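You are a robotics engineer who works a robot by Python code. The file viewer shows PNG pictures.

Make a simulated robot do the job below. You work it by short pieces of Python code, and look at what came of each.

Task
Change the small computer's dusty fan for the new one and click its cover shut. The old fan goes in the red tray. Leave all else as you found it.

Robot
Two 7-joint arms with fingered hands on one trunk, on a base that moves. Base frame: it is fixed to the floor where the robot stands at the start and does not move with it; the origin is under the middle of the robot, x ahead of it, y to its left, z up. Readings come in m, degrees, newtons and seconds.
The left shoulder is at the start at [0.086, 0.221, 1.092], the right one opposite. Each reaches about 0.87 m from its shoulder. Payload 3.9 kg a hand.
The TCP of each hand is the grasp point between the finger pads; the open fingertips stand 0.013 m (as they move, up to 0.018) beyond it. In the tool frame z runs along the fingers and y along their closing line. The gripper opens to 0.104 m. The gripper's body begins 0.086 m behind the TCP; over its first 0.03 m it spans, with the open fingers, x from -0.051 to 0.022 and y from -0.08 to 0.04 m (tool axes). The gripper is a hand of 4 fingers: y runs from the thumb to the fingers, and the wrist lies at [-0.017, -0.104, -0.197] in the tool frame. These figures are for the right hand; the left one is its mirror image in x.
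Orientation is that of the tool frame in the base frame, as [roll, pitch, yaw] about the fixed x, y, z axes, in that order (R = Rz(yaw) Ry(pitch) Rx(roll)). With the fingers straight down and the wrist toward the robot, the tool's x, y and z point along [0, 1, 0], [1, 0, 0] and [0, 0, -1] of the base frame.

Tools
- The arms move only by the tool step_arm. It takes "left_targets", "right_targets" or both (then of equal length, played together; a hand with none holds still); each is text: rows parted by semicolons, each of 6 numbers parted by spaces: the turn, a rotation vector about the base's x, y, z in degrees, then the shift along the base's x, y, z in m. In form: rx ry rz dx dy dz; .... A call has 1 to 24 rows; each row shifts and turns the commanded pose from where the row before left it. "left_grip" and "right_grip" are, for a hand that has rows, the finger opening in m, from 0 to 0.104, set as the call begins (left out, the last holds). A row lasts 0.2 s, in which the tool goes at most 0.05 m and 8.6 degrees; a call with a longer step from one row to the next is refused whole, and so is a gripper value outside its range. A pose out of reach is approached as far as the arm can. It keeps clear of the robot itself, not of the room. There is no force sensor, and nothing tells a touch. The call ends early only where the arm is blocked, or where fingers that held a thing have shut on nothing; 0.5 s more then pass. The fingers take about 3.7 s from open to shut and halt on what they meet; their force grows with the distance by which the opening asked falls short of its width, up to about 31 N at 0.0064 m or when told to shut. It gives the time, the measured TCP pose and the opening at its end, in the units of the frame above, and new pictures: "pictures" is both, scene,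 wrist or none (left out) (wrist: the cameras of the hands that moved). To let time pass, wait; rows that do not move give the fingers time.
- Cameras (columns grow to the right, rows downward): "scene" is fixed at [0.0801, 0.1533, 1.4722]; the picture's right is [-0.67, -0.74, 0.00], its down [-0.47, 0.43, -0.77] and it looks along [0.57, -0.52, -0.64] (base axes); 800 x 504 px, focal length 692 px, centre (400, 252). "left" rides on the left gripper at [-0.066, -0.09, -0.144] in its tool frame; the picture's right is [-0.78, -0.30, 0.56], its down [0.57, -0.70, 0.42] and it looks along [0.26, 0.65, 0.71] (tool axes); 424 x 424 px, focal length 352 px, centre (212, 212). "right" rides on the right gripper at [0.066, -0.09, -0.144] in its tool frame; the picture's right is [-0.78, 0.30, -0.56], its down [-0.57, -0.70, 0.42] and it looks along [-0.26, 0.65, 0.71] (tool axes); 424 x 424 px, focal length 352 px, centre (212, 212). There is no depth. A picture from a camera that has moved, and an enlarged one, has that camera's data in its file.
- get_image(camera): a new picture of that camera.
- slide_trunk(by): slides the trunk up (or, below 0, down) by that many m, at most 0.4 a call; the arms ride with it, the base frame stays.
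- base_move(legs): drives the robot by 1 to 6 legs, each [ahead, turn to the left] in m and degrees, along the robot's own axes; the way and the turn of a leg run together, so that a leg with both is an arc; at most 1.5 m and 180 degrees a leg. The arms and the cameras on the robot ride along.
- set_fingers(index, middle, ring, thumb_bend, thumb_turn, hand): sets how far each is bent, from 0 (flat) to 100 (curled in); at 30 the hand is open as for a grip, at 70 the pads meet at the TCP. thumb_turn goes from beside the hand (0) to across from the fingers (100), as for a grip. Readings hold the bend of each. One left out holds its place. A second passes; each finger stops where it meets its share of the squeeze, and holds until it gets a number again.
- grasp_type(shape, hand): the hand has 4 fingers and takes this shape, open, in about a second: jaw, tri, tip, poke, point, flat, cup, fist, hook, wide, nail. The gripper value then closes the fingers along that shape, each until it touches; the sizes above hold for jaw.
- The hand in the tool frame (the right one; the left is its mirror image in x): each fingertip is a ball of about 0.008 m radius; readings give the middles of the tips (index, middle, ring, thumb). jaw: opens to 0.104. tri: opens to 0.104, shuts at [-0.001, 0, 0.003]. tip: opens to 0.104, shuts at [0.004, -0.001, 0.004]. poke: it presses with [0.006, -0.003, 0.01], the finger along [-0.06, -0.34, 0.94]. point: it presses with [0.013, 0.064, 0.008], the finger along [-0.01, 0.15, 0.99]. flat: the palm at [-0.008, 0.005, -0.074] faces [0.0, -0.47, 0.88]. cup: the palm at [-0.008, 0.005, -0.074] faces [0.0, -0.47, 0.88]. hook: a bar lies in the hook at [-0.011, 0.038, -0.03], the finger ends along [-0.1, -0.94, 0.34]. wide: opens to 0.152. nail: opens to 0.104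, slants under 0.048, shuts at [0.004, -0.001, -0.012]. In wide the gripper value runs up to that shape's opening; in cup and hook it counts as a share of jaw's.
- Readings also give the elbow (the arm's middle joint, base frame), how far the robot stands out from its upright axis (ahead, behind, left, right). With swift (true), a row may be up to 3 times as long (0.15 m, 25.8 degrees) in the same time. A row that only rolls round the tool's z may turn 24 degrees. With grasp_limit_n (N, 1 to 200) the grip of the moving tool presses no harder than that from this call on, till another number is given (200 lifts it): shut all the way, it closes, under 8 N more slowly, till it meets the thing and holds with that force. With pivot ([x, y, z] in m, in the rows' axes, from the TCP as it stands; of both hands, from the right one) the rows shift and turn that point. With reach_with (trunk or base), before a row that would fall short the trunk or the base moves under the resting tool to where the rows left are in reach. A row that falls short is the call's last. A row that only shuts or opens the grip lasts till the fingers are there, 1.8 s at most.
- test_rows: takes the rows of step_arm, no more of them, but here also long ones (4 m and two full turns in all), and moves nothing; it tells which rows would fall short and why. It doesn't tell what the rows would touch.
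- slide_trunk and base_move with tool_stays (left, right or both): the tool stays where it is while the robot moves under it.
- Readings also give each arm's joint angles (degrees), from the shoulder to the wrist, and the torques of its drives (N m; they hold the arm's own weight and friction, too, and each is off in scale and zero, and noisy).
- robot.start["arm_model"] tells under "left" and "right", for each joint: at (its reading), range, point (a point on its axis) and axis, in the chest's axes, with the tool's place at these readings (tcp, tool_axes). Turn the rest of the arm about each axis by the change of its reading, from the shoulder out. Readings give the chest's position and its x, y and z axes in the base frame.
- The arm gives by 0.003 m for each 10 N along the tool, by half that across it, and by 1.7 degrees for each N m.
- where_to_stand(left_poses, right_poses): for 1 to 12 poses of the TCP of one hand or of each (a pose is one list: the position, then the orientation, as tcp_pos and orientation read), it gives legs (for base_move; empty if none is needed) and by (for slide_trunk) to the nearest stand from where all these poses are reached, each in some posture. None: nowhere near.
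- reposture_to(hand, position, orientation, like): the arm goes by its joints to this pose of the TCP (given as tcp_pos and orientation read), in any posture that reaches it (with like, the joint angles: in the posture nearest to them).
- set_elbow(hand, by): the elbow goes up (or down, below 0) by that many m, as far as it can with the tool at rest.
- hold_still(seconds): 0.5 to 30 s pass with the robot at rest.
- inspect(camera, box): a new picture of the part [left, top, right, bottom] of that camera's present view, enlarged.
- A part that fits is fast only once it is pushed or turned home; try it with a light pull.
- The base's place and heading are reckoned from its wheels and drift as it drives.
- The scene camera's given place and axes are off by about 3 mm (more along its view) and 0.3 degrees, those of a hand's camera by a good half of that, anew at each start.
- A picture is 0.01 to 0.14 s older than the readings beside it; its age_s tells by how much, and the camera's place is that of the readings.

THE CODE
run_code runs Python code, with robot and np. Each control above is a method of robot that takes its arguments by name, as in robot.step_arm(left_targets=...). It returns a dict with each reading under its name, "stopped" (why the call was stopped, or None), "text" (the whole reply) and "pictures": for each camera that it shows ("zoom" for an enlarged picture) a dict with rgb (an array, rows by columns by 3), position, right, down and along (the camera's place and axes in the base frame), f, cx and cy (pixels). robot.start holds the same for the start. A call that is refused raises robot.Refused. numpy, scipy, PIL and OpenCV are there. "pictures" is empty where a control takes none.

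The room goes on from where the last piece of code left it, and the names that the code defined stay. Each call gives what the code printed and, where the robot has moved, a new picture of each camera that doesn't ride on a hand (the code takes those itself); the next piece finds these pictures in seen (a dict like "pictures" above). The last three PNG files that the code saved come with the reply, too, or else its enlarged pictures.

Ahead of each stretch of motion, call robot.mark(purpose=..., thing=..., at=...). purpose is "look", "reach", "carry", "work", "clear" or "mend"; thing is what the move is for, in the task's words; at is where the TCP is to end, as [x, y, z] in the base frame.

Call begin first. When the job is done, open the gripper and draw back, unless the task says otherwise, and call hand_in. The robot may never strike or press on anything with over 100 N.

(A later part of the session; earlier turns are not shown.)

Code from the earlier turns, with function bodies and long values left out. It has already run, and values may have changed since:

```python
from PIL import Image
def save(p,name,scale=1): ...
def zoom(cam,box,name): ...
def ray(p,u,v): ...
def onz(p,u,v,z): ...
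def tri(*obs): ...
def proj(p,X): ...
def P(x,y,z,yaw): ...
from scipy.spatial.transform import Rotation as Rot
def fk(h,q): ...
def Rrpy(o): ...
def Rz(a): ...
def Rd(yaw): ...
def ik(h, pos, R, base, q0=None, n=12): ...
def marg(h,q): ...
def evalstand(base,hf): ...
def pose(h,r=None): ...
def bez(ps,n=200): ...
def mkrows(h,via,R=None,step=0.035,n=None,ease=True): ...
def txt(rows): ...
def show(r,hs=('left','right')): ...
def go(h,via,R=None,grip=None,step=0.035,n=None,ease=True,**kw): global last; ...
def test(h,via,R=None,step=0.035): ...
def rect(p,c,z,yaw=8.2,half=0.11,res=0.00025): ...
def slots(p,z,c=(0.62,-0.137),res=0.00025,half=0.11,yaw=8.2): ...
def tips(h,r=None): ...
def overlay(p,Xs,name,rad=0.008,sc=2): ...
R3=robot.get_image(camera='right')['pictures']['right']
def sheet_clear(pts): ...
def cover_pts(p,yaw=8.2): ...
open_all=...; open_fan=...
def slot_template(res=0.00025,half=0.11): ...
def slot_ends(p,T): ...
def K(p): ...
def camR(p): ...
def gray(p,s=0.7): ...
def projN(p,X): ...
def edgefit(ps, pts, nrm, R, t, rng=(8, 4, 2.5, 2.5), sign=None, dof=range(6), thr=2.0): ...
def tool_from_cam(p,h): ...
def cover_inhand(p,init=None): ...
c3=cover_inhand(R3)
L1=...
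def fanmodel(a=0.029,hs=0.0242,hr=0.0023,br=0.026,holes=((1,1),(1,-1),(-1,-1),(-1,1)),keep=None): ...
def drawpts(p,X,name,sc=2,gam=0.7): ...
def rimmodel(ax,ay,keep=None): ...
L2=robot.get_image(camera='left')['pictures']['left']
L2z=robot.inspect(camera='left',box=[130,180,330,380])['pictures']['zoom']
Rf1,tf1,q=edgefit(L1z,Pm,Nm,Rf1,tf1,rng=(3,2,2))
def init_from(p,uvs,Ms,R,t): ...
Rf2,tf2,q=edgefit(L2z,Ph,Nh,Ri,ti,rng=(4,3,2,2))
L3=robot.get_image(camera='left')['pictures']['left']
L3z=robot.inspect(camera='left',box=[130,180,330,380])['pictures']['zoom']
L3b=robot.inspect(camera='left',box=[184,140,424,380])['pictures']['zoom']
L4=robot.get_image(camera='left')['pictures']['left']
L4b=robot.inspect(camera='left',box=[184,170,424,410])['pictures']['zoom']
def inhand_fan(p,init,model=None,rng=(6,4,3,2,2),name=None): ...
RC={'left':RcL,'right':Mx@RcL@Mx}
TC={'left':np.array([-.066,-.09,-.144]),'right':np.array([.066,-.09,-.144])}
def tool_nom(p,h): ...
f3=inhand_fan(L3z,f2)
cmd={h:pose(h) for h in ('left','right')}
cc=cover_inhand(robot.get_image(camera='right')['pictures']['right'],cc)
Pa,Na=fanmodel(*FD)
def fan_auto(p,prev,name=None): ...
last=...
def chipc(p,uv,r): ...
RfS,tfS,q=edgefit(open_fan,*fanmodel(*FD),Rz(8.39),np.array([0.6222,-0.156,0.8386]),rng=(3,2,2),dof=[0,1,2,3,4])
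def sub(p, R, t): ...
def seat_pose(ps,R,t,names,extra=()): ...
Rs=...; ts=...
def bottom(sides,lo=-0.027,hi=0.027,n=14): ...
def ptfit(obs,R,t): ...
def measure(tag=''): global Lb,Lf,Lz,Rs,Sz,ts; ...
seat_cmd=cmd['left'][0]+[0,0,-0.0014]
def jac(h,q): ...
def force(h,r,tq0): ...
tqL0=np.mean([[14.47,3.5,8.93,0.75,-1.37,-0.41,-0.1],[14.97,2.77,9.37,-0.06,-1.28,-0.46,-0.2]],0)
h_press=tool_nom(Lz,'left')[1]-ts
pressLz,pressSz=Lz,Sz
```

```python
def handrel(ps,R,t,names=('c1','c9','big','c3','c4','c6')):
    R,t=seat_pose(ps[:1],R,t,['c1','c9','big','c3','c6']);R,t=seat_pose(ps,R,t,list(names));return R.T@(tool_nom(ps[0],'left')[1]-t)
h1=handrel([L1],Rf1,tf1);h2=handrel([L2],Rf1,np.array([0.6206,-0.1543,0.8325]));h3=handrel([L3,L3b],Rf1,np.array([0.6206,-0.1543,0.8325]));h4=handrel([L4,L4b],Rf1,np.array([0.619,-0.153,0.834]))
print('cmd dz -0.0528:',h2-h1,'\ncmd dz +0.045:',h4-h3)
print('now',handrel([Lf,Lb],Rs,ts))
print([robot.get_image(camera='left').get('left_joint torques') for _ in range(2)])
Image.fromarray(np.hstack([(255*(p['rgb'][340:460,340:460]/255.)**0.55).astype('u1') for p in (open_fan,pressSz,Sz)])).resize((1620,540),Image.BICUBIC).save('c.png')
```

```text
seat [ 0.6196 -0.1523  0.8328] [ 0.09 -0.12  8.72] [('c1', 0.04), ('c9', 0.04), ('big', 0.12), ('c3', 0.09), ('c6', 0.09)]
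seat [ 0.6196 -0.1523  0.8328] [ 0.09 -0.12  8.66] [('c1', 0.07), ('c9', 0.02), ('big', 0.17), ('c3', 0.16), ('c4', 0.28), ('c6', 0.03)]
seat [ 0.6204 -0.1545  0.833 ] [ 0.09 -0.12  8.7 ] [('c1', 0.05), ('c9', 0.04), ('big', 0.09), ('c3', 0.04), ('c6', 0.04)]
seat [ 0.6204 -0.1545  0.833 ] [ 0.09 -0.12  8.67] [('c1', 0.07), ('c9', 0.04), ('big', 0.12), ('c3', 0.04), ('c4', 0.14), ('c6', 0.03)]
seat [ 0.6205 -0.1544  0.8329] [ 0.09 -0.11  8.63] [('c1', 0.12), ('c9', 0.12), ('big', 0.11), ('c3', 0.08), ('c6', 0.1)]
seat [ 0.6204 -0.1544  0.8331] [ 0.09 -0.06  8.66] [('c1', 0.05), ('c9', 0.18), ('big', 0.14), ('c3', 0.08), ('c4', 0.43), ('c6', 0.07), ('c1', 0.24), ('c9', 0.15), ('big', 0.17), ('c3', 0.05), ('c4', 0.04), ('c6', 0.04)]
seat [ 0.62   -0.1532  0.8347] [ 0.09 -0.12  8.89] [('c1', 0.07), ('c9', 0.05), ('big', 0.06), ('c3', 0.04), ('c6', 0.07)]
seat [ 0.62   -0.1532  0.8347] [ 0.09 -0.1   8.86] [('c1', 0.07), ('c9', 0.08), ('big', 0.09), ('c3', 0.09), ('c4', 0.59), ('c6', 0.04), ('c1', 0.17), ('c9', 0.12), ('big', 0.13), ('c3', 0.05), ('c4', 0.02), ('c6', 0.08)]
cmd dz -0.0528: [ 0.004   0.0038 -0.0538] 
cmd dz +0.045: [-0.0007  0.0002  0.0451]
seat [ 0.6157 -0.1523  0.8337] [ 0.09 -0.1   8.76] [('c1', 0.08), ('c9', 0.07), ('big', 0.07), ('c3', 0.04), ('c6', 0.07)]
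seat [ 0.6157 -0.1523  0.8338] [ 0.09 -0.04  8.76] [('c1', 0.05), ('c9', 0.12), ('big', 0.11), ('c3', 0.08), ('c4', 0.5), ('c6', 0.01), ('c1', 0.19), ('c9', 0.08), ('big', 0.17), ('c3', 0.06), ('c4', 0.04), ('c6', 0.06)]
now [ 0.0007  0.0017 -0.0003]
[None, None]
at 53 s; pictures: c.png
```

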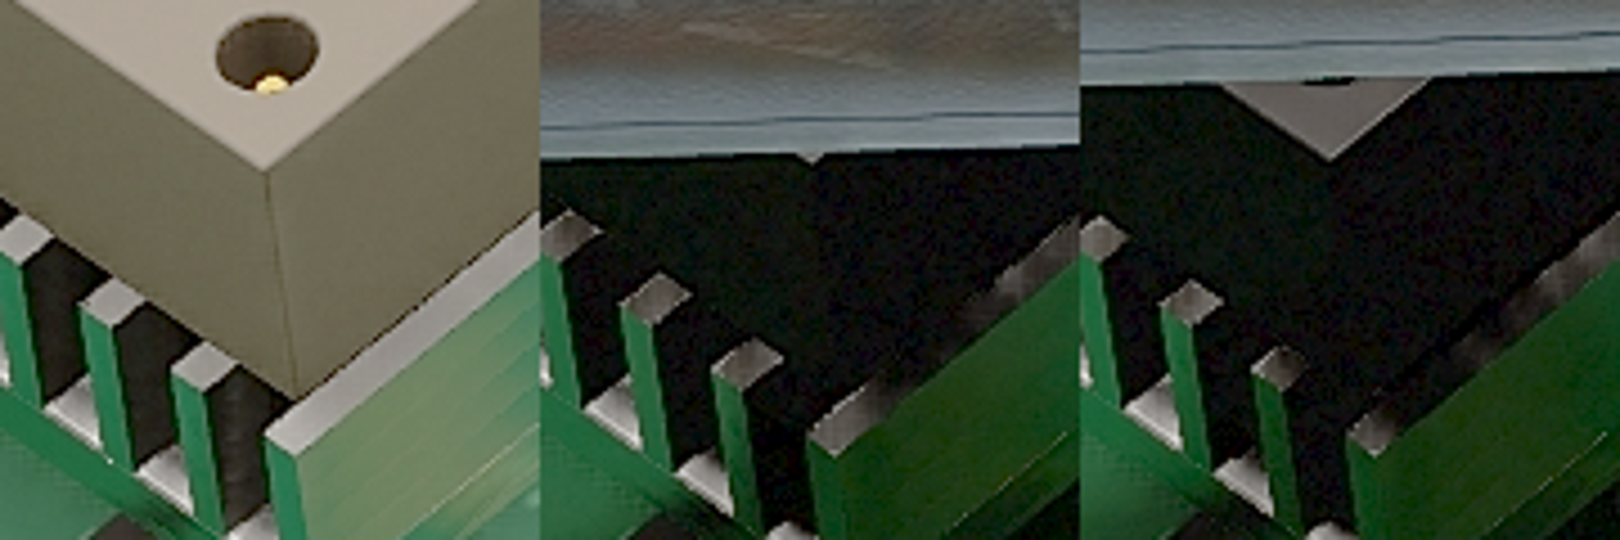

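```python
pullLz,pullSz=Lz,Sz
go('left',[seat_cmd+[-0.0003,-0.0002,0.003]],n=2);print('pull',force('left',last,tqL0))
Re,te=measure()
Image.fromarray(np.hstack([(255*(p['rgb'][340:460,340:460]/255.)**0.55).astype('u1') for p in (open_fan,pullSz,Sz)])).resize((1620,540),Image.BICUBIC).save('b.png')
```

```text
t 53.7 stopped None chest [0.1547, -0.0201, 1.0859]
left [0.6151, -0.1523, 0.8376] [-179.8, -0.2, 98.5] w 0.0485 
  q [78.4, 40.3, -85.5, 124.9, 48.0, -100.7, 124.8] tq [15.13, 3.53, 9.49, 0.31, -1.24, -0.37, -0.18] 
  bend [51.0, 51.0, 100.0, 53.0, 100.0] tips [[-0.01, 0.0337, 0.0041], [0.0115, 0.0328, 0.004], [0.0303, -0.0047, -0.0632], [0.0001, -0.0358, 0.003]] elbow [0.5853, 0.1882, 1.0739]
  cmd [ 0.6163 -0.1512  0.8367]
pull (array([-0.1362,  0.0421,  0.4401]), np.float64(0.3354731586274091))
seat [ 0.6172 -0.1536  0.8341] [ 0.12 -0.09  8.64] [('c1', 0.11), ('c9', 0.03), ('big', 0.08), ('c3', 0.08), ('c6', 0.05), ('c7', 0.07)]
seat [ 0.6172 -0.1536  0.834 ] [ 0.11 -0.08  8.65] [('c1', 0.05), ('c9', 0.08), ('big', 0.13), ('c3', 0.12), ('c4', 0.36), ('c6', 0.04), ('c7', 0.08), ('c1', 0.2), ('c9', 0.09), ('big', 0.13), ('c3', 0.07), ('c4', 0.04), ('c6', 0.08)]
fan in hand: rot [-0.14 -0.34  0.12] t [ 0.0003 -0.001  -0.0003] (0.14, 107) world [ 0.618  -0.1536  0.8354] [-0.08 -0.1   8.52]
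fan rel seat (rigid grip) [ 0.0007 -0.0004  0.0022] [ 0.2   0.39 -0.02]
at 54 s; pictures: scene, a.png, b.png
```

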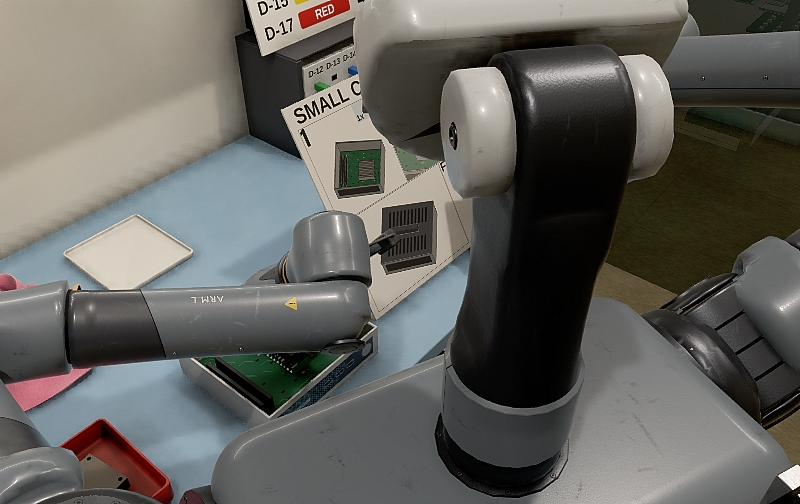

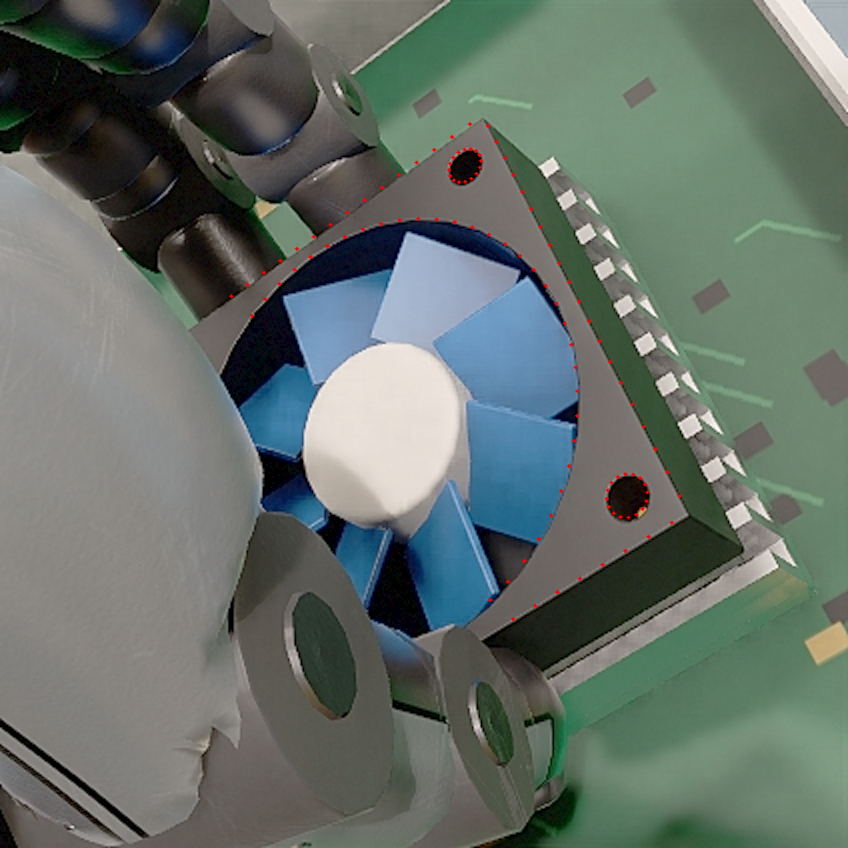

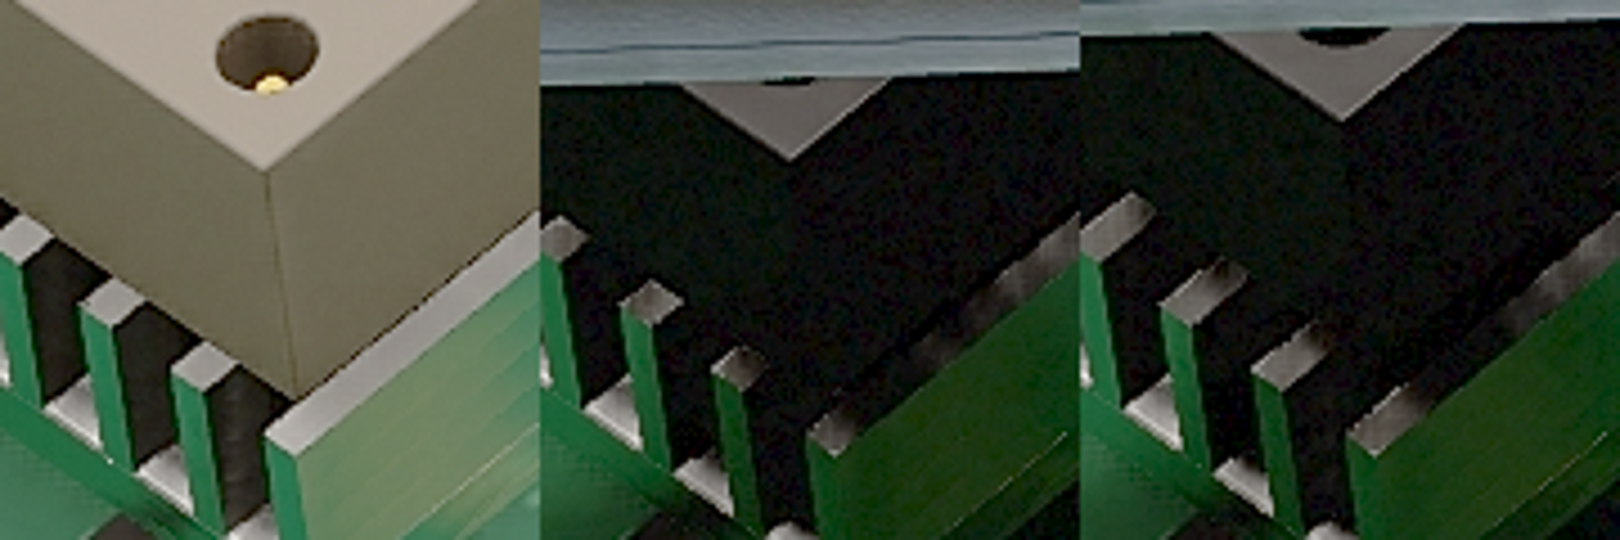

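```python
robot.mark(purpose='work',thing="the new fan",at=[0.615,-0.152,0.833])
go('left',[seat_cmd+[-0.0006,0.0001,0.0155]],n=4)
Re,te=measure()
```

```text
t 55.0 stopped None chest [0.1549, -0.0199, 1.086]
left [0.614, -0.1531, 0.8501] [-179.7, -0.2, 98.5] w 0.0485 
  q [79.9, 40.7, -84.5, 125.7, 50.0, -101.3, 124.9] tq [14.87, 2.64, 9.48, -0.14, -1.24, -0.52, -0.2] 
  bend [51.0, 51.0, 100.0, 53.0, 100.0] tips [[-0.01, 0.0337, 0.0041], [0.0115, 0.0328, 0.004], [0.0303, -0.0047, -0.0632], [0.0001, -0.0358, 0.003]] elbow [0.5877, 0.1904, 1.0828]
  cmd [ 0.616  -0.1509  0.8492]
seat [ 0.6171 -0.1529  0.8334] [ 0.08 -0.1   8.72] [('c1', 0.06), ('c9', 0.01), ('big', 0.08), ('c3', 0.09), ('c6', 0.09)]
seat [ 0.6171 -0.1529  0.8334] [ 0.08 -0.06  8.72] [('c1', 0.03), ('c9', 0.04), ('big', 0.11), ('c3', 0.11), ('c4', 1.19), ('c6', 0.05), ('c1', 0.16), ('c9', 0.12), ('big', 0.09), ('c3', 0.09), ('c4', 0.02), ('c6', 0.02)]
fan in hand: rot [-0.39 -0.55  0.06] t [ 0.0008 -0.0009 -0.0008] (0.14, 107) world [ 0.6168 -0.1531  0.8473] [-0.34 -0.36  8.5 ]
fan rel seat (rigid grip) [-0.0009 -0.0004  0.0152] [ 0.19  0.33 -0.06]
at 55 s; pictures: scene, a.png, b.png
```

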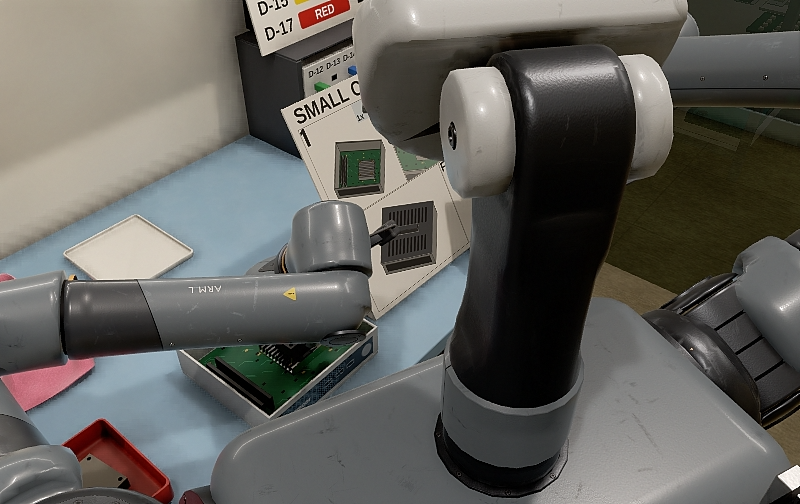

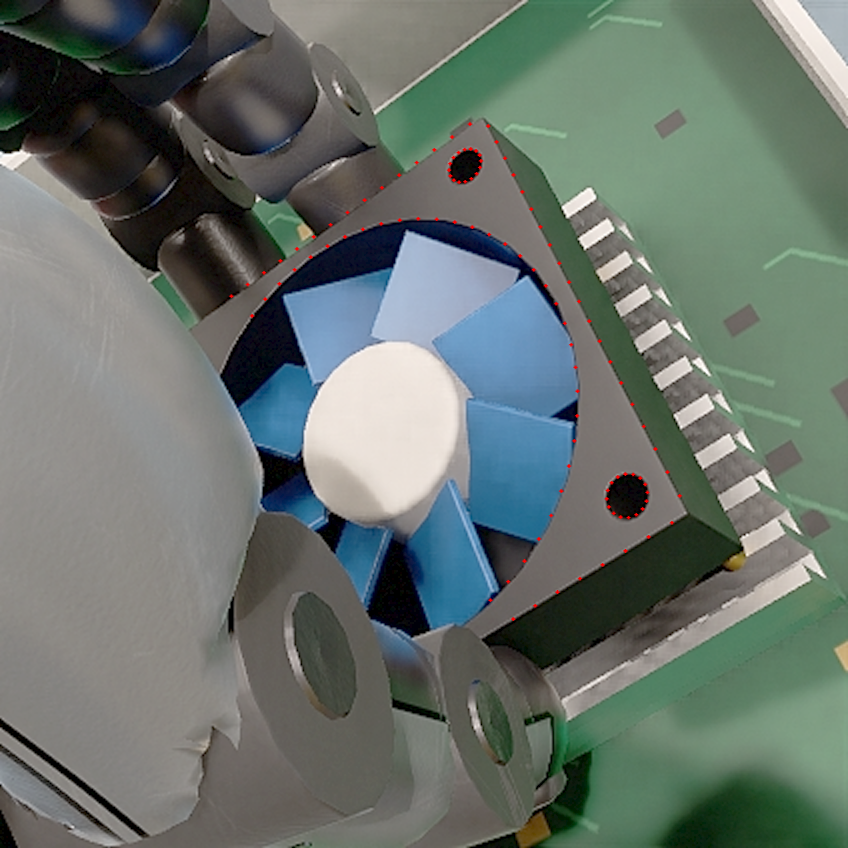

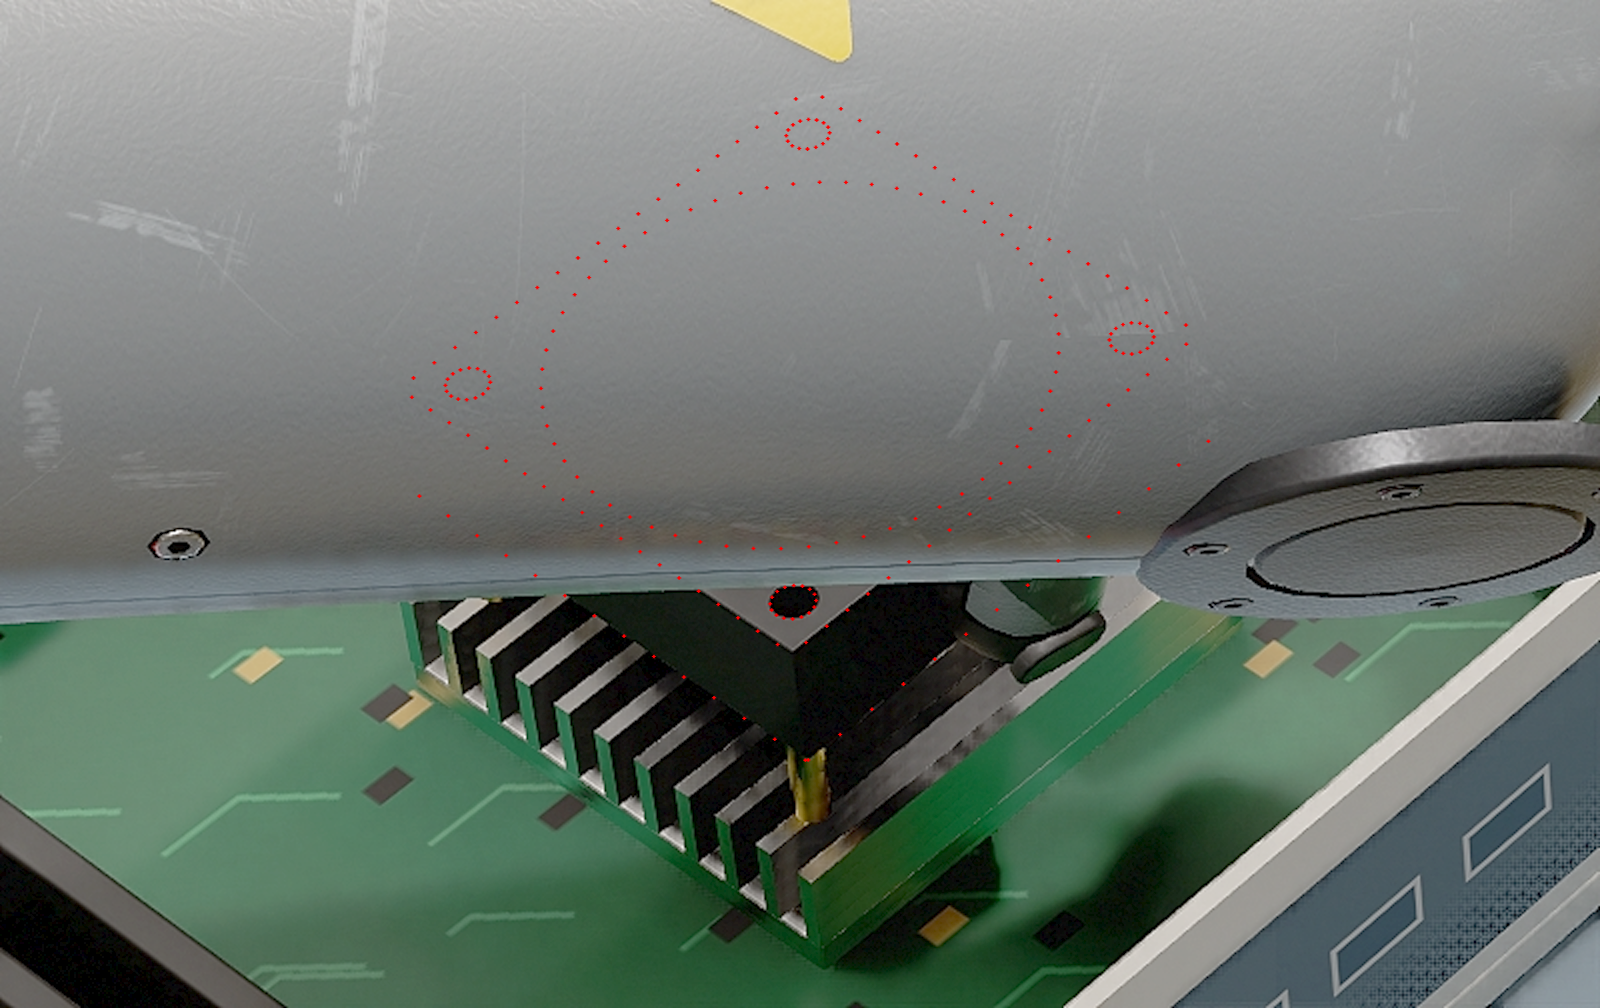

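```python
c0=cmd['left'][0];d=seat_cmd+[-0.0001,0.0004,-0.0155]-c0
go('left',[c0+d*[1,1,0],c0+d*[1,1,.05],c0+d],n=12);print('press',force('left',last,tqL0))
Re,te=measure();press2Lz,press2Sz=Lz,Sz
Image.fromarray(np.hstack([L2z['rgb'][40:330,200:424],pressLz['rgb'][40:330,200:424],Lz['rgb'][40:330,200:424]])).resize((1680,725),Image.BICUBIC).save('a.png')
Image.fromarray(np.hstack([(255*(p['rgb'][340:460,340:460]/255.)**0.55).astype('u1') for p in (open_fan,pressSz,Sz)])).resize((1620,540),Image.BICUBIC).save('b.png')
```

```text
t 57.6 stopped None chest [0.1523, -0.0196, 1.0846]
left [0.6148, -0.1528, 0.832] [179.5, 0.5, 98.6] w 0.0491 
  q [78.1, 40.0, -86.6, 124.4, 46.4, -100.0, 125.6] tq [5.54, -0.29, 0.25, -0.7, 2.18, 1.56, -0.37] 
  bend [51.0, 52.0, 100.0, 53.0, 100.0] tips [[-0.0097, 0.0321, 0.0042], [0.0113, 0.0321, 0.0031], [0.0303, -0.0047, -0.0632], [0.0012, -0.0358, 0.0032]] elbow [0.5829, 0.1898, 1.0712]
  cmd [ 0.6165 -0.1506  0.8182]
press (array([  1.1085,  -3.6961, -26.164 ]), np.float64(-24.695715451206127))
seat [ 0.6154 -0.1523  0.8345] [0.11 0.06 8.8 ] [('c1', 0.1), ('c9', 0.15), ('big', 0.15), ('c3', 0.11), ('c6', 0.22), ('c7', 0.2)]
seat [ 0.6155 -0.1523  0.8343] [0.13 0.1  8.78] [('c1', 0.07), ('c9', 0.13), ('big', 0.16), ('c3', 0.07), ('c4', 0.04), ('c6', 0.11), ('c7', 0.38), ('c1', 0.09), ('c9', 0.11), ('big', 0.19), ('c3', 0.02), ('c4', 0.07), ('c6', 0.15)]
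fan in hand: rot [ 0.17 -0.19 -0.04] t [ 0.0002 -0.0007  0.0014] (0.23, 105) world [ 0.6162 -0.152   0.8328] [-0.24 -0.71  8.55]
fan rel seat (rigid grip) [ 0.0007 -0.0004 -0.0024] [-0.37 -0.54  0.04]
at 58 s; pictures: scene, a.png, b.png
```

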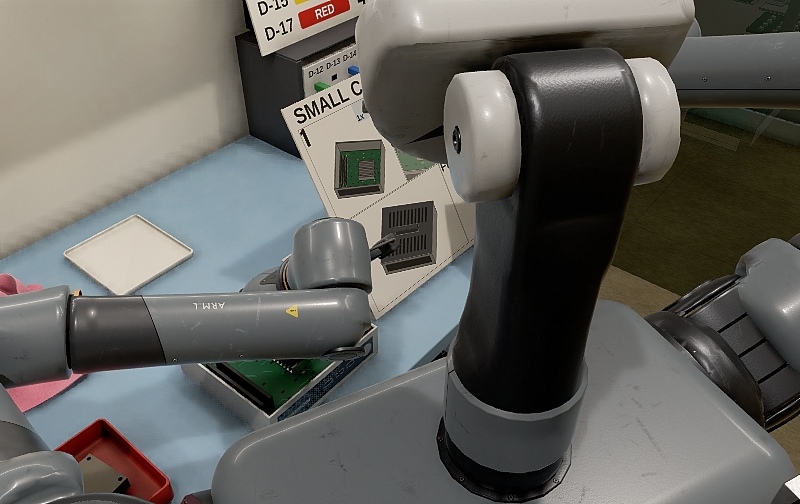

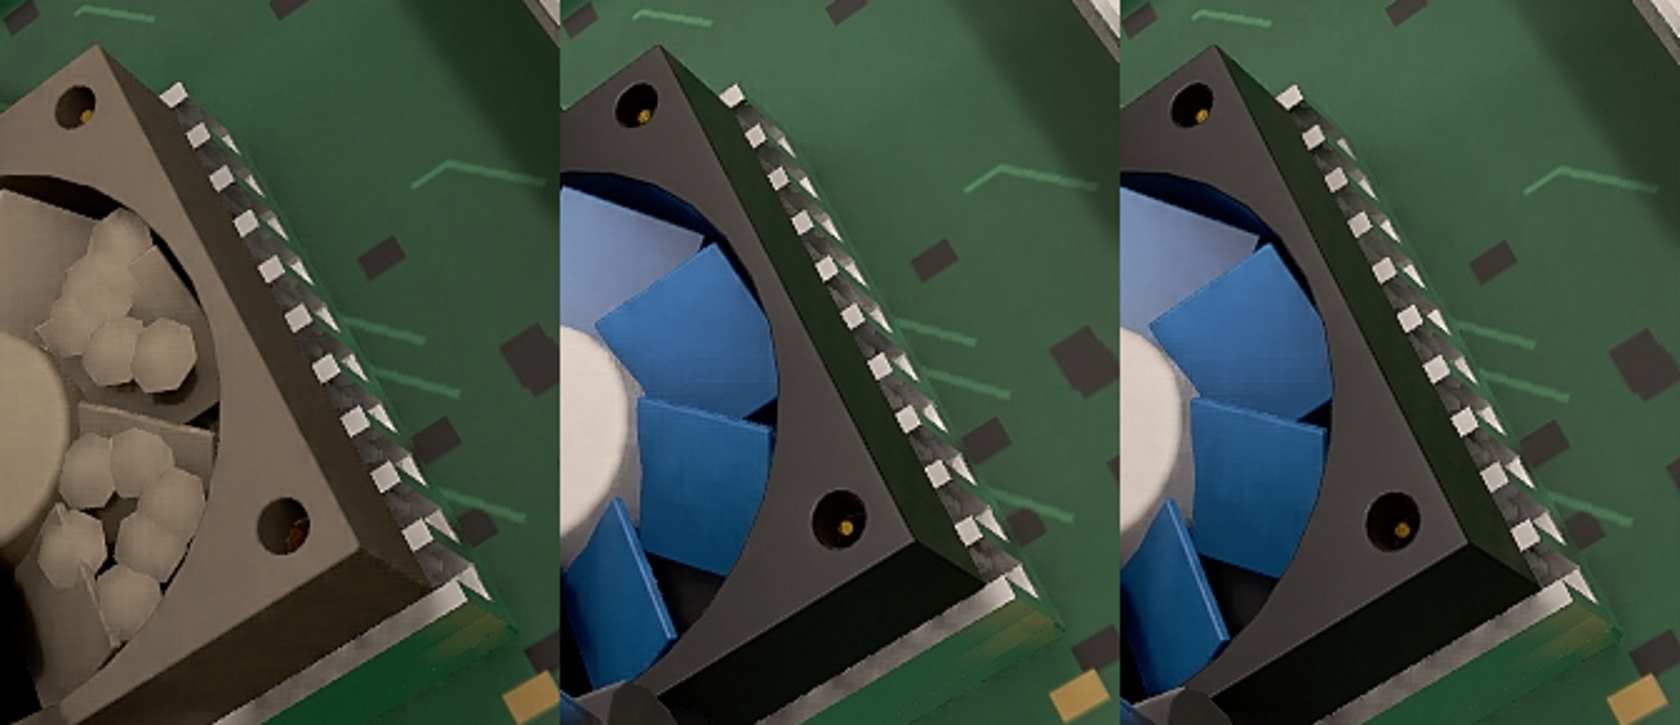

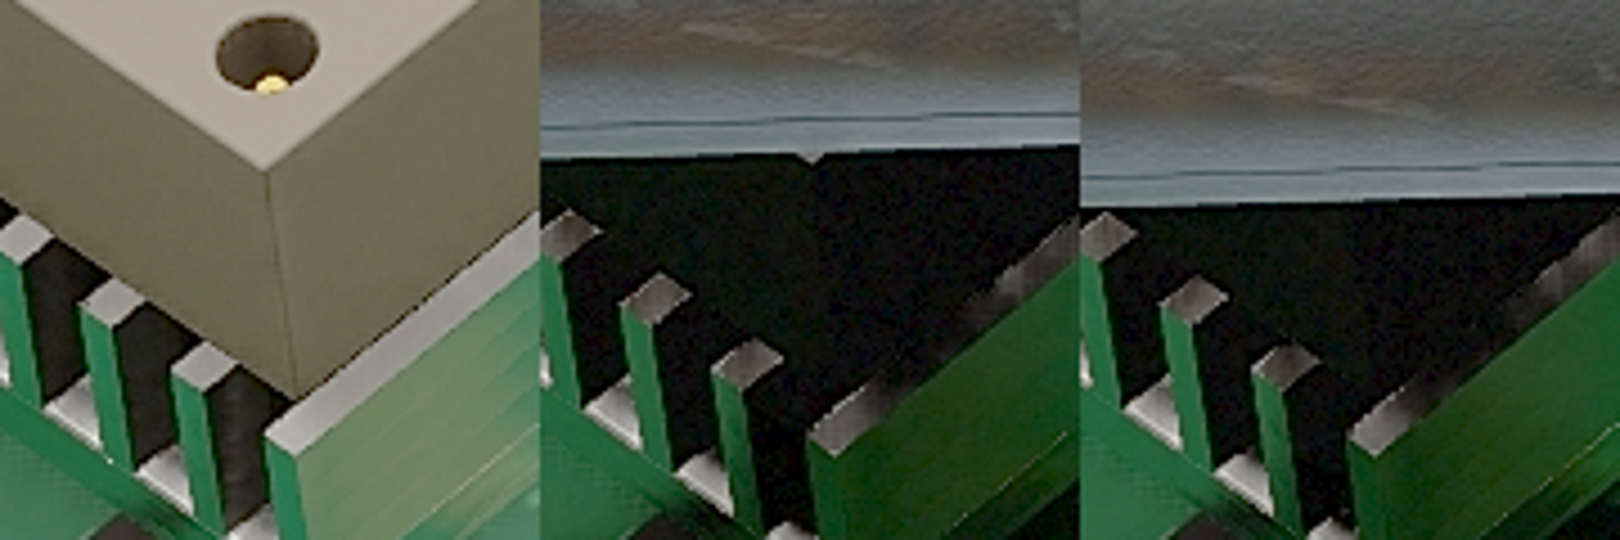

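```python
go('left',[seat_cmd+[-0.0002,-0.0001,-0.0012]],n=4);print('press',force('left',last,tqL0))
Re,te=measure();relaxLz=Lz
robot.mark(purpose='clear',thing="the new fan",at=[0.70,0.12,0.95])
go('left',[cmd['left'][0]],grip=0.08,n=1)
Lf=robot.get_image(camera='left')['pictures']['left'];save(Lf,'a.png',2)
Lz=robot.inspect(camera='left',box=[130,180,330,380])['pictures']['zoom']
Image.fromarray(np.hstack([press2Lz['rgb'][40:330,200:424],relaxLz['rgb'][40:330,200:424],Lz['rgb'][40:330,200:424]])).resize((1680,725),Image.BICUBIC).save('b.png')
cc=cover_inhand(robot.get_image(camera='right')['pictures']['right'],cc)
```

```text
t 58.7 stopped None chest [0.1545, -0.0206, 1.0834]
left [0.6149, -0.152, 0.8338] [-180.0, -0.1, 98.6] w 0.0488 
  q [78.2, 40.1, -85.9, 124.9, 47.5, -100.7, 125.2] tq [14.2, 2.46, 8.71, 1.08, -0.73, -0.06, -0.23] 
  bend [51.0, 51.0, 100.0, 53.0, 100.0] tips [[-0.0097, 0.0321, 0.0042], [0.0111, 0.0339, 0.0039], [0.0303, -0.0047, -0.0632], [0.0012, -0.0358, 0.0032]] elbow [0.587, 0.1893, 1.0744]
  cmd [ 0.6164 -0.1511  0.8325]
press (array([-2.1042, -0.7173, -1.2691]), np.float64(-2.645791793919488))
seat [ 0.6164 -0.1548  0.8339] [ 0.19 -0.07  8.56] [('c1', 0.22), ('c9', 0.02), ('big', 0.18), ('c3', 0.04), ('c6', 0.1), ('c7', 0.2)]
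seat [ 0.6164 -0.1549  0.8339] [ 0.22 -0.06  8.6 ] [('c1', 0.16), ('c9', 0.06), ('big', 0.16), ('c3', 0.07), ('c4', 0.21), ('c6', 0.04), ('c7', 0.29), ('c1', 0.22), ('c9', 0.1), ('big', 0.17), ('c3', 0.04), ('c4', 0.06), ('c6', 0.07)]
fan in hand: rot [-0.36 -0.5   0.03] t [ 0.0004 -0.0008  0.0002] (0.15, 107) world [ 0.6167 -0.1545  0.8327] [-0.23 -0.49  8.44]
fan rel seat (rigid grip) [ 0.0002 -0.0003 -0.0009] [0.13 0.16 0.04]
t 60.0 stopped None chest [0.1543, -0.0206, 1.0837]
left [0.6148, -0.1511, 0.8325] [-179.9, -0.1, 98.5] w 0.0806 
  q [78.1, 40.2, -86.0, 124.9, 47.4, -100.5, 125.2] tq [14.72, 3.21, 9.09, 0.46, -1.26, -0.44, -0.14] 
  bend [39.0, 39.0, 96.0, 39.0, 98.0] tips [[-0.0115, 0.0465, 0.004], [0.01, 0.047, 0.004], [0.03, -0.007, -0.0547], [0.0003, -0.0482, 0.0026]] elbow [0.5847, 0.1879, 1.0761]
  cmd [ 0.6164 -0.1511  0.8325]
cover in hand: rot(xyz, hand level frame) [-0.66  1.58 -0.71] t [ 0.0025 -0.004  -0.0159] (0.25, 226) world [ 0.5388 -0.5524  0.9459] [-0.44  1.53 -7.37]
at 60 s; pictures: scene, a.png, b.png
```

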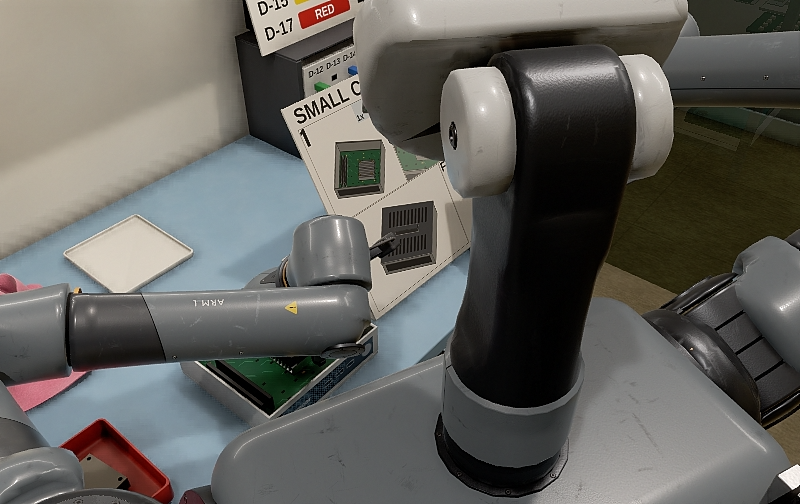

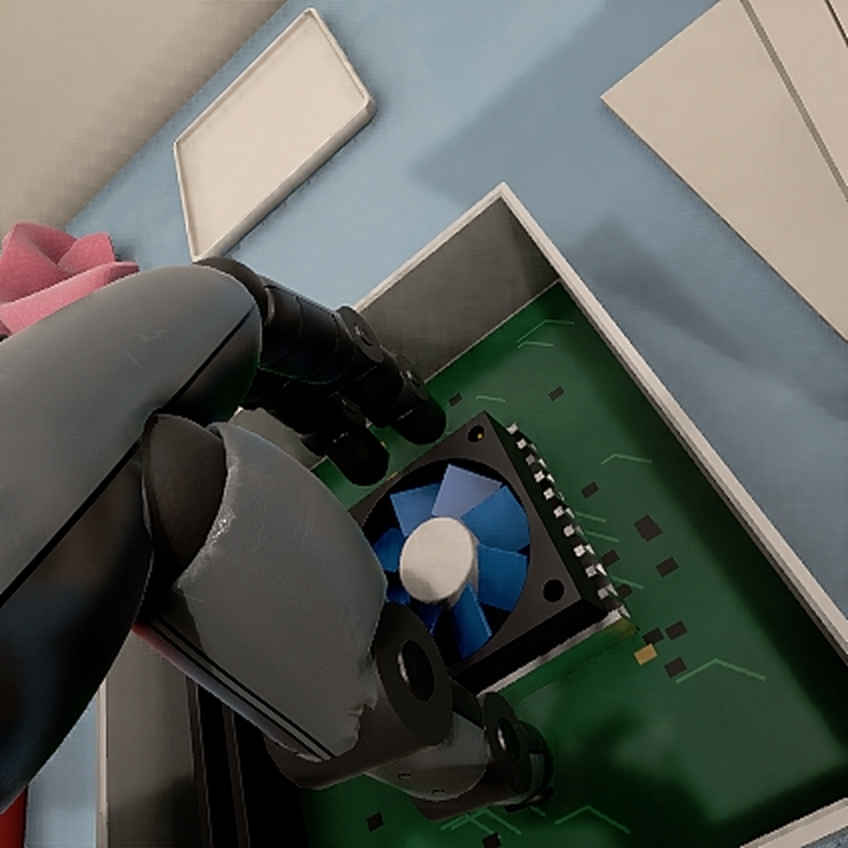

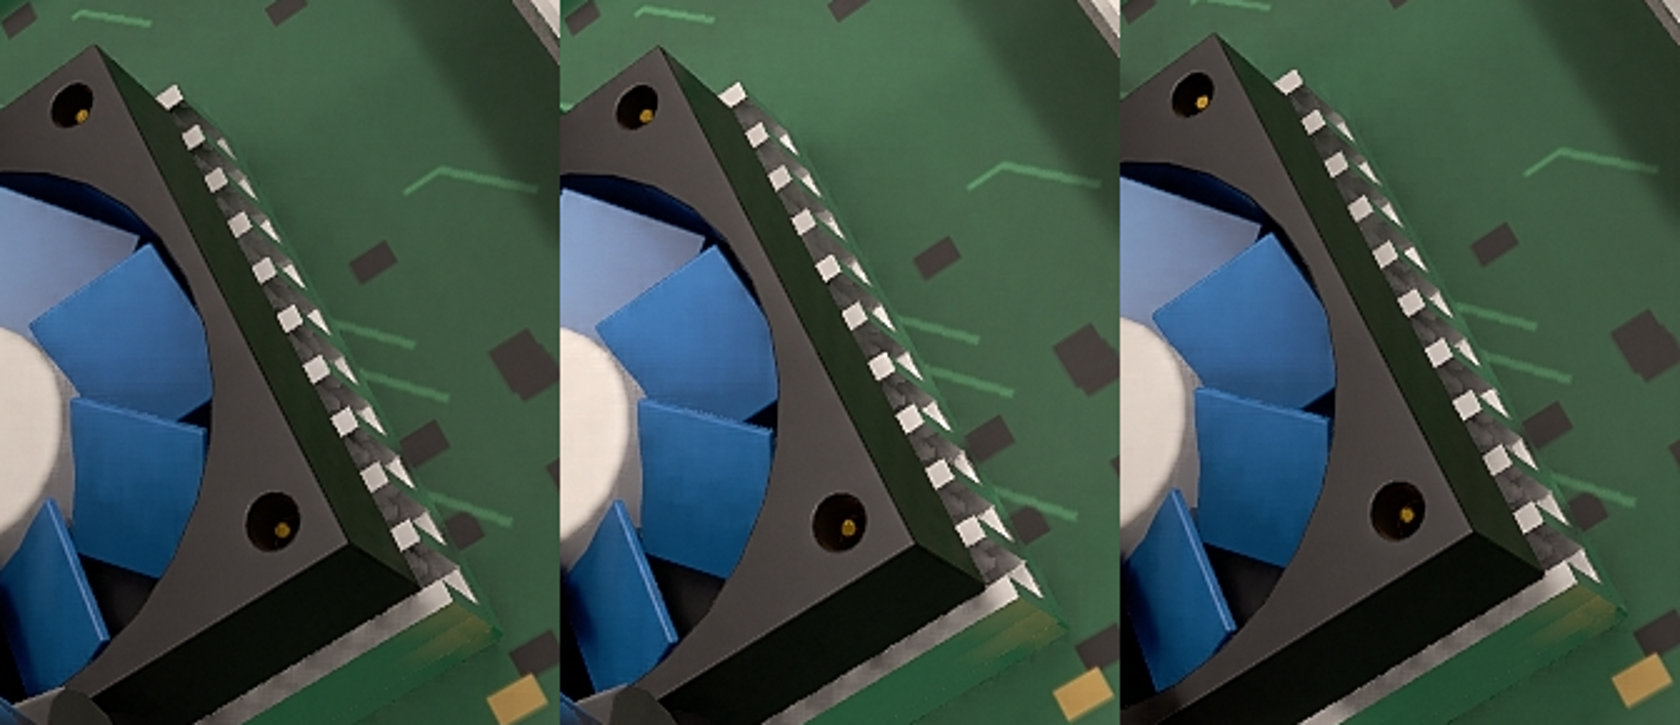

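```python
Rs_now,ts_now=Rz(8.7),np.array([0.6163,-0.1528,0.8338])
def camat(h,p,R):
    M=R@RC[h];return dict(position=np.array(p)+R@TC[h],right=M[:,0],down=M[:,1],along=M[:,2],f=352.5,cx=212,cy=212)
cSall=sub(open_all,RfS,tfS)
rimS=np.array([onz(cSall,*uv,0.0124) for uv in [(413,40),(646,181),(375,412)]]);print(rimS)
corn=np.array([[.0833,.1125,.0124],[.0833,-.0687,.0124],[-.0833,-.0687,.0124],[-.0833,.1125,.0124]])@Rs_now.T+ts_now
for p in ([0.70,0.08,0.95],[0.74,0.06,0.95],[0.70,0.06,0.92],[0.66,0.06,0.94]):
    for yaw in (-30,-45,-60,-75):
        print(p,yaw,projN(camat('left',p,Rd(yaw)),corn).round().tolist())
```

```text
[[ 0.0831 -0.0686  0.0124]
 [-0.0838 -0.0684  0.0124]
 [-0.084   0.112   0.0124]]
[0.7, 0.08, 0.95] -30 [[394.0, 203.0], [465.0, 6.0], [870.0, -63.0], [846.0, 275.0]]
[0.7, 0.08, 0.95] -45 [[357.0, 190.0], [370.0, 23.0], [636.0, -69.0], [717.0, 161.0]]
[0.7, 0.08, 0.95] -60 [[321.0, 187.0], [296.0, 49.0], [481.0, -50.0], [597.0, 99.0]]
[0.7, 0.08, 0.95] -75 [[288.0, 192.0], [236.0, 81.0], [370.0, -19.0], [494.0, 72.0]]
[0.74, 0.06, 0.95] -30 [[443.0, 249.0], [516.0, 23.0], [1042.0, -46.0], [1068.0, 390.0]]
[0.74, 0.06, 0.95] -45 [[411.0, 219.0], [414.0, 28.0], [740.0, -74.0], [890.0, 205.0]]
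[0.74, 0.06, 0.95] -60 [[376.0, 201.0], [334.0, 46.0], [551.0, -64.0], [723.0, 104.0]]
[0.74, 0.06, 0.95] -75 [[340.0, 192.0], [269.0, 73.0], [420.0, -37.0], [586.0, 57.0]]
[0.7, 0.06, 0.92] -30 [[371.0, 208.0], [451.0, -7.0], [908.0, -95.0], [891.0, 301.0]]
[0.7, 0.06, 0.92] -45 [[339.0, 195.0], [357.0, 12.0], [650.0, -95.0], [754.0, 165.0]]
[0.7, 0.06, 0.92] -60 [[308.0, 191.0], [284.0, 40.0], [485.0, -72.0], [624.0, 90.0]]
[0.7, 0.06, 0.92] -75 [[278.0, 195.0], [224.0, 73.0], [370.0, -38.0], [512.0, 57.0]]
[0.66, 0.06, 0.94] -30 [[327.0, 203.0], [401.0, 18.0], [729.0, -36.0], [676.0, 268.0]]
[0.66, 0.06, 0.94] -45 [[297.0, 204.0], [321.0, 40.0], [553.0, -39.0], [599.0, 184.0]]
[0.66, 0.06, 0.94] -60 [[270.0, 211.0], [257.0, 69.0], [428.0, -22.0], [518.0, 134.0]]
[0.66, 0.06, 0.94] -75 [[246.0, 224.0], [205.0, 104.0], [335.0, 6.0], [444.0, 110.0]]
at 60 s; pictures: none, as the robot has not moved
```

```python
c0=cmd['left'][0]
via=[c0+[0,0,0.07],c0+[0,0,0.10],c0+[0.005,0.02,0.11],[0.705,0.07,0.935]]
rows,end=mkrows('left',via,Rd(-45),n=15)
w=np.array([0,0,0,0,.4,.8,1,1.1,1.1,1.1,1.1,1.1,1,.8,.4]);rows[:,:3]=np.outer(w/w.sum(),rows[:,:3].sum(0));print(np.cumsum(rows,0)[:6])
t=robot.test_rows(left_targets=txt(rows))['text'];print(t)
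if 'every row' in t:
    robot.mark(purpose='clear',thing="the new fan",at=list(via[-1]))
    last=robot.step_arm(left_targets=txt(rows));cmd['left']=end;show(last)
    L20=robot.get_image(camera='left')['pictures']['left']; save(L20,'l.png',2)
    new_seated=zoom('scene',[225,295,358,379],'b.png')
    R_,t_,q=edgefit(sub(new_seated,RfS,tfS),Pa,Na,np.eye(3),np.zeros(3),rng=(4,3,2),dof=[0,1,2,3,4]);print('new fan vs old',t_,Rot.from_matrix(R_).as_rotvec(degrees=True),q)
```

```text
[[ 0.      0.     -0.      0.      0.      0.0108]
 [ 0.      0.     -0.      0.      0.0001  0.026 ]
 [ 0.      0.     -0.      0.0002  0.0007  0.0449]
 [ 0.      0.     -0.      0.0013  0.0038  0.0665]
 [ 0.      0.     -2.1535  0.0057  0.0159  0.0867]
 [ 0.      0.     -6.4606  0.0141  0.0379  0.0973]]
every row is in reach
left fingertips at the last pose, as now bent (base frame): [[0.73, 0.028, 0.931], [0.745, 0.043, 0.931], [0.72, 0.095, 0.99], [0.669, 0.103, 0.932]]
t 63.4 stopped None chest [0.1543, -0.0204, 1.0832]
left [0.7049, 0.0689, 0.9352] [179.8, -0.2, 45.1] w 0.0806 
  q [70.5, 103.8, -69.5, 136.9, 84.3, -44.1, 27.9] tq [10.45, 4.61, 8.94, -2.79, -0.92, 0.53, -0.1] 
  bend [39.0, 39.0, 95.0, 39.0, 98.0] tips [[-0.0116, 0.0477, 0.0039], [0.0113, 0.0479, 0.0038], [0.0303, -0.0071, -0.0534], [0.0003, -0.0482, 0.0026]] elbow [0.4159, 0.4201, 1.177]
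right [0.5373, -0.5493, 0.9623] [179.8, -0.2, 83.0] w 0.0091 
  q [26.8, 125.7, -32.6, 124.0, 107.2, -34.7, 17.4] tq [9.06, 11.09, 8.64, -4.4, -0.91, 0.85, 0.25] 
  bend [67.0, 68.0, 100.0, 65.0, 100.0] tips [[0.0078, 0.0106, 0.004], [-0.0108, 0.0117, 0.0027], [-0.029, -0.0054, -0.0638], [-0.0003, -0.0124, 0.0019]] elbow [0.0962, -0.4887, 1.2461]
new fan vs old [-0.0003 -0.0001  0.    ] [0.168  0.0057 0.0379] (0.25, 198)
at 63 s; pictures: scene, l.png, b.png
```

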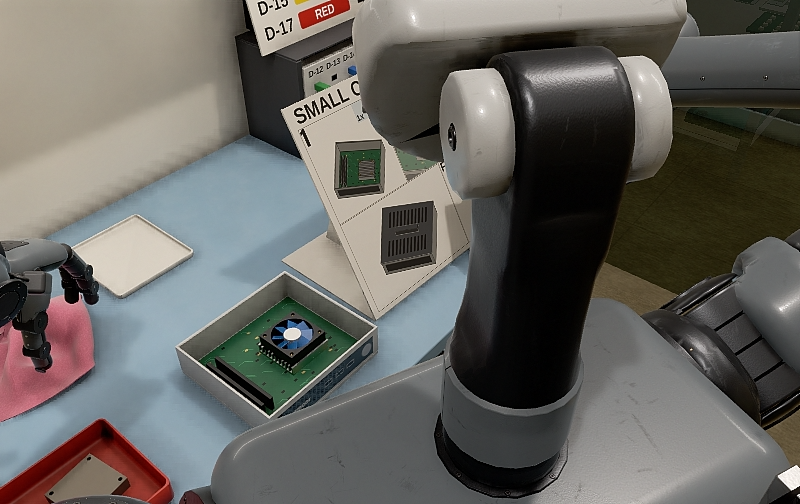

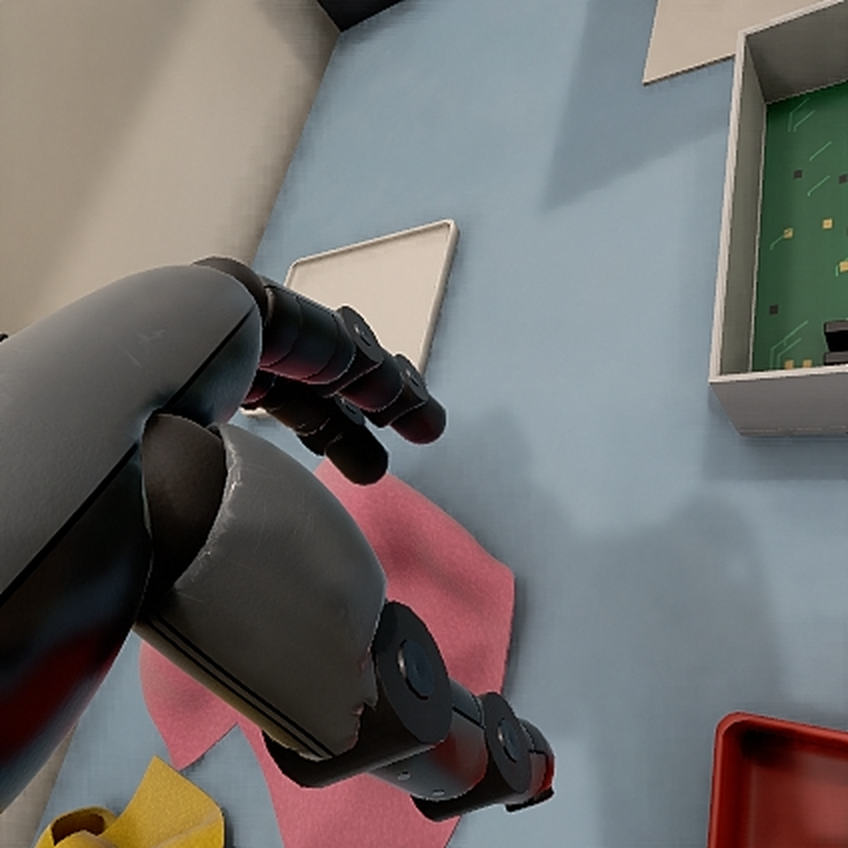

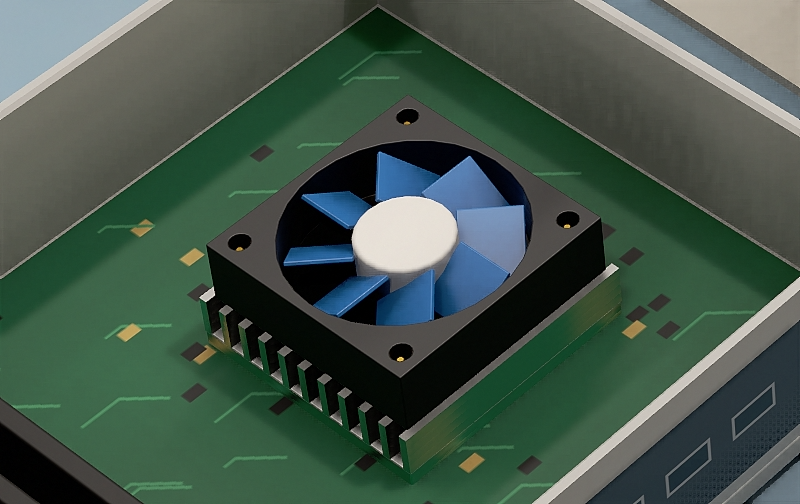

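```python
L20a=robot.inspect(camera='left',box=[320,130,424,234])['pictures']['zoom']
L20b=robot.inspect(camera='left',box=[320,0,424,104])['pictures']['zoom']
L20c=robot.inspect(camera='left',box=[200,0,424,224])['pictures']['zoom']
S20=robot.inspect(camera='scene',box=[160,255,400,455])['pictures']['zoom']
Rp=robot.get_image(camera='right')['pictures']['right'];cc=cover_inhand(Rp,cc)
Rt3,tt3=tool_from_cam(R3,'right');Rc_goal=Rt3@c3[0];tc_goal=Rt3@c3[1]+tt3+[-0.004,0.001,0]
Rt,tt=tool_from_cam(Rp,'right');Rc=Rt@cc[0];tc=Rt@cc[1]+tt
cmd['right']=pose('right');dR=Rc_goal@Rc.T
goalR=dR@cmd['right'][1];goalp=tc_goal+dR@(cmd['right'][0]-tc);print(goalp,Rot.from_matrix(goalR).as_euler('xyz',degrees=True))
for zz,xx in ((1.03,0.57),(1.06,0.57),(1.09,0.565),(1.09,0.58)):
    via=[[xx-0.02,-0.44,zz],[xx,-0.22,zz],[xx+0.02,-0.12,zz-0.04],goalp+[0,0,0.025]]
    c=bez([cmd['right'][0]]+via,40);cl=min(sheet_clear(cover_pts(p,y)) for p,y in zip(c,np.linspace(-7.4,8.4,40)))
    rows,_=mkrows('right',via,goalR,0.03);print(zz,xx,round(cl,3),c[:,2].max().round(3),len(rows),robot.test_rows(right_targets=txt(rows))['text'].split('\n')[0])
```

```text
cover in hand: rot(xyz, hand level frame) [-0.88  1.69  0.38] t [ 0.0023 -0.0043 -0.0159] (0.25, 222) world [ 0.5385 -0.5526  0.9457] [-0.64  1.66 -6.28]
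[ 0.6117 -0.1322  0.8692] [178.3826  -0.7025  97.7415]
1.03 0.57 0.001 1.012 22 every row is in reach
1.06 0.57 0.005 1.037 23 every row is in reach
Traceback (most recent call last):
  File "code56", line 13, in <module>
    rows,_=mkrows('right',via,goalR,0.03);print(zz,xx,round(cl,3),c[:,2].max().round(3),len(rows),robot.test_rows(right_targets=txt(rows))['text'].split('\n')[0])
                                                                                                  ~~~~~~~~~~~~~~~^^^^^^^^^^^^^^^^^^^^^^^^^
Refused: the rows must be a list of 1 to 24 entries
at 63 s; pictures: scene, 204_zoom.png, 205_zoom.png, 206_zoom.png
```

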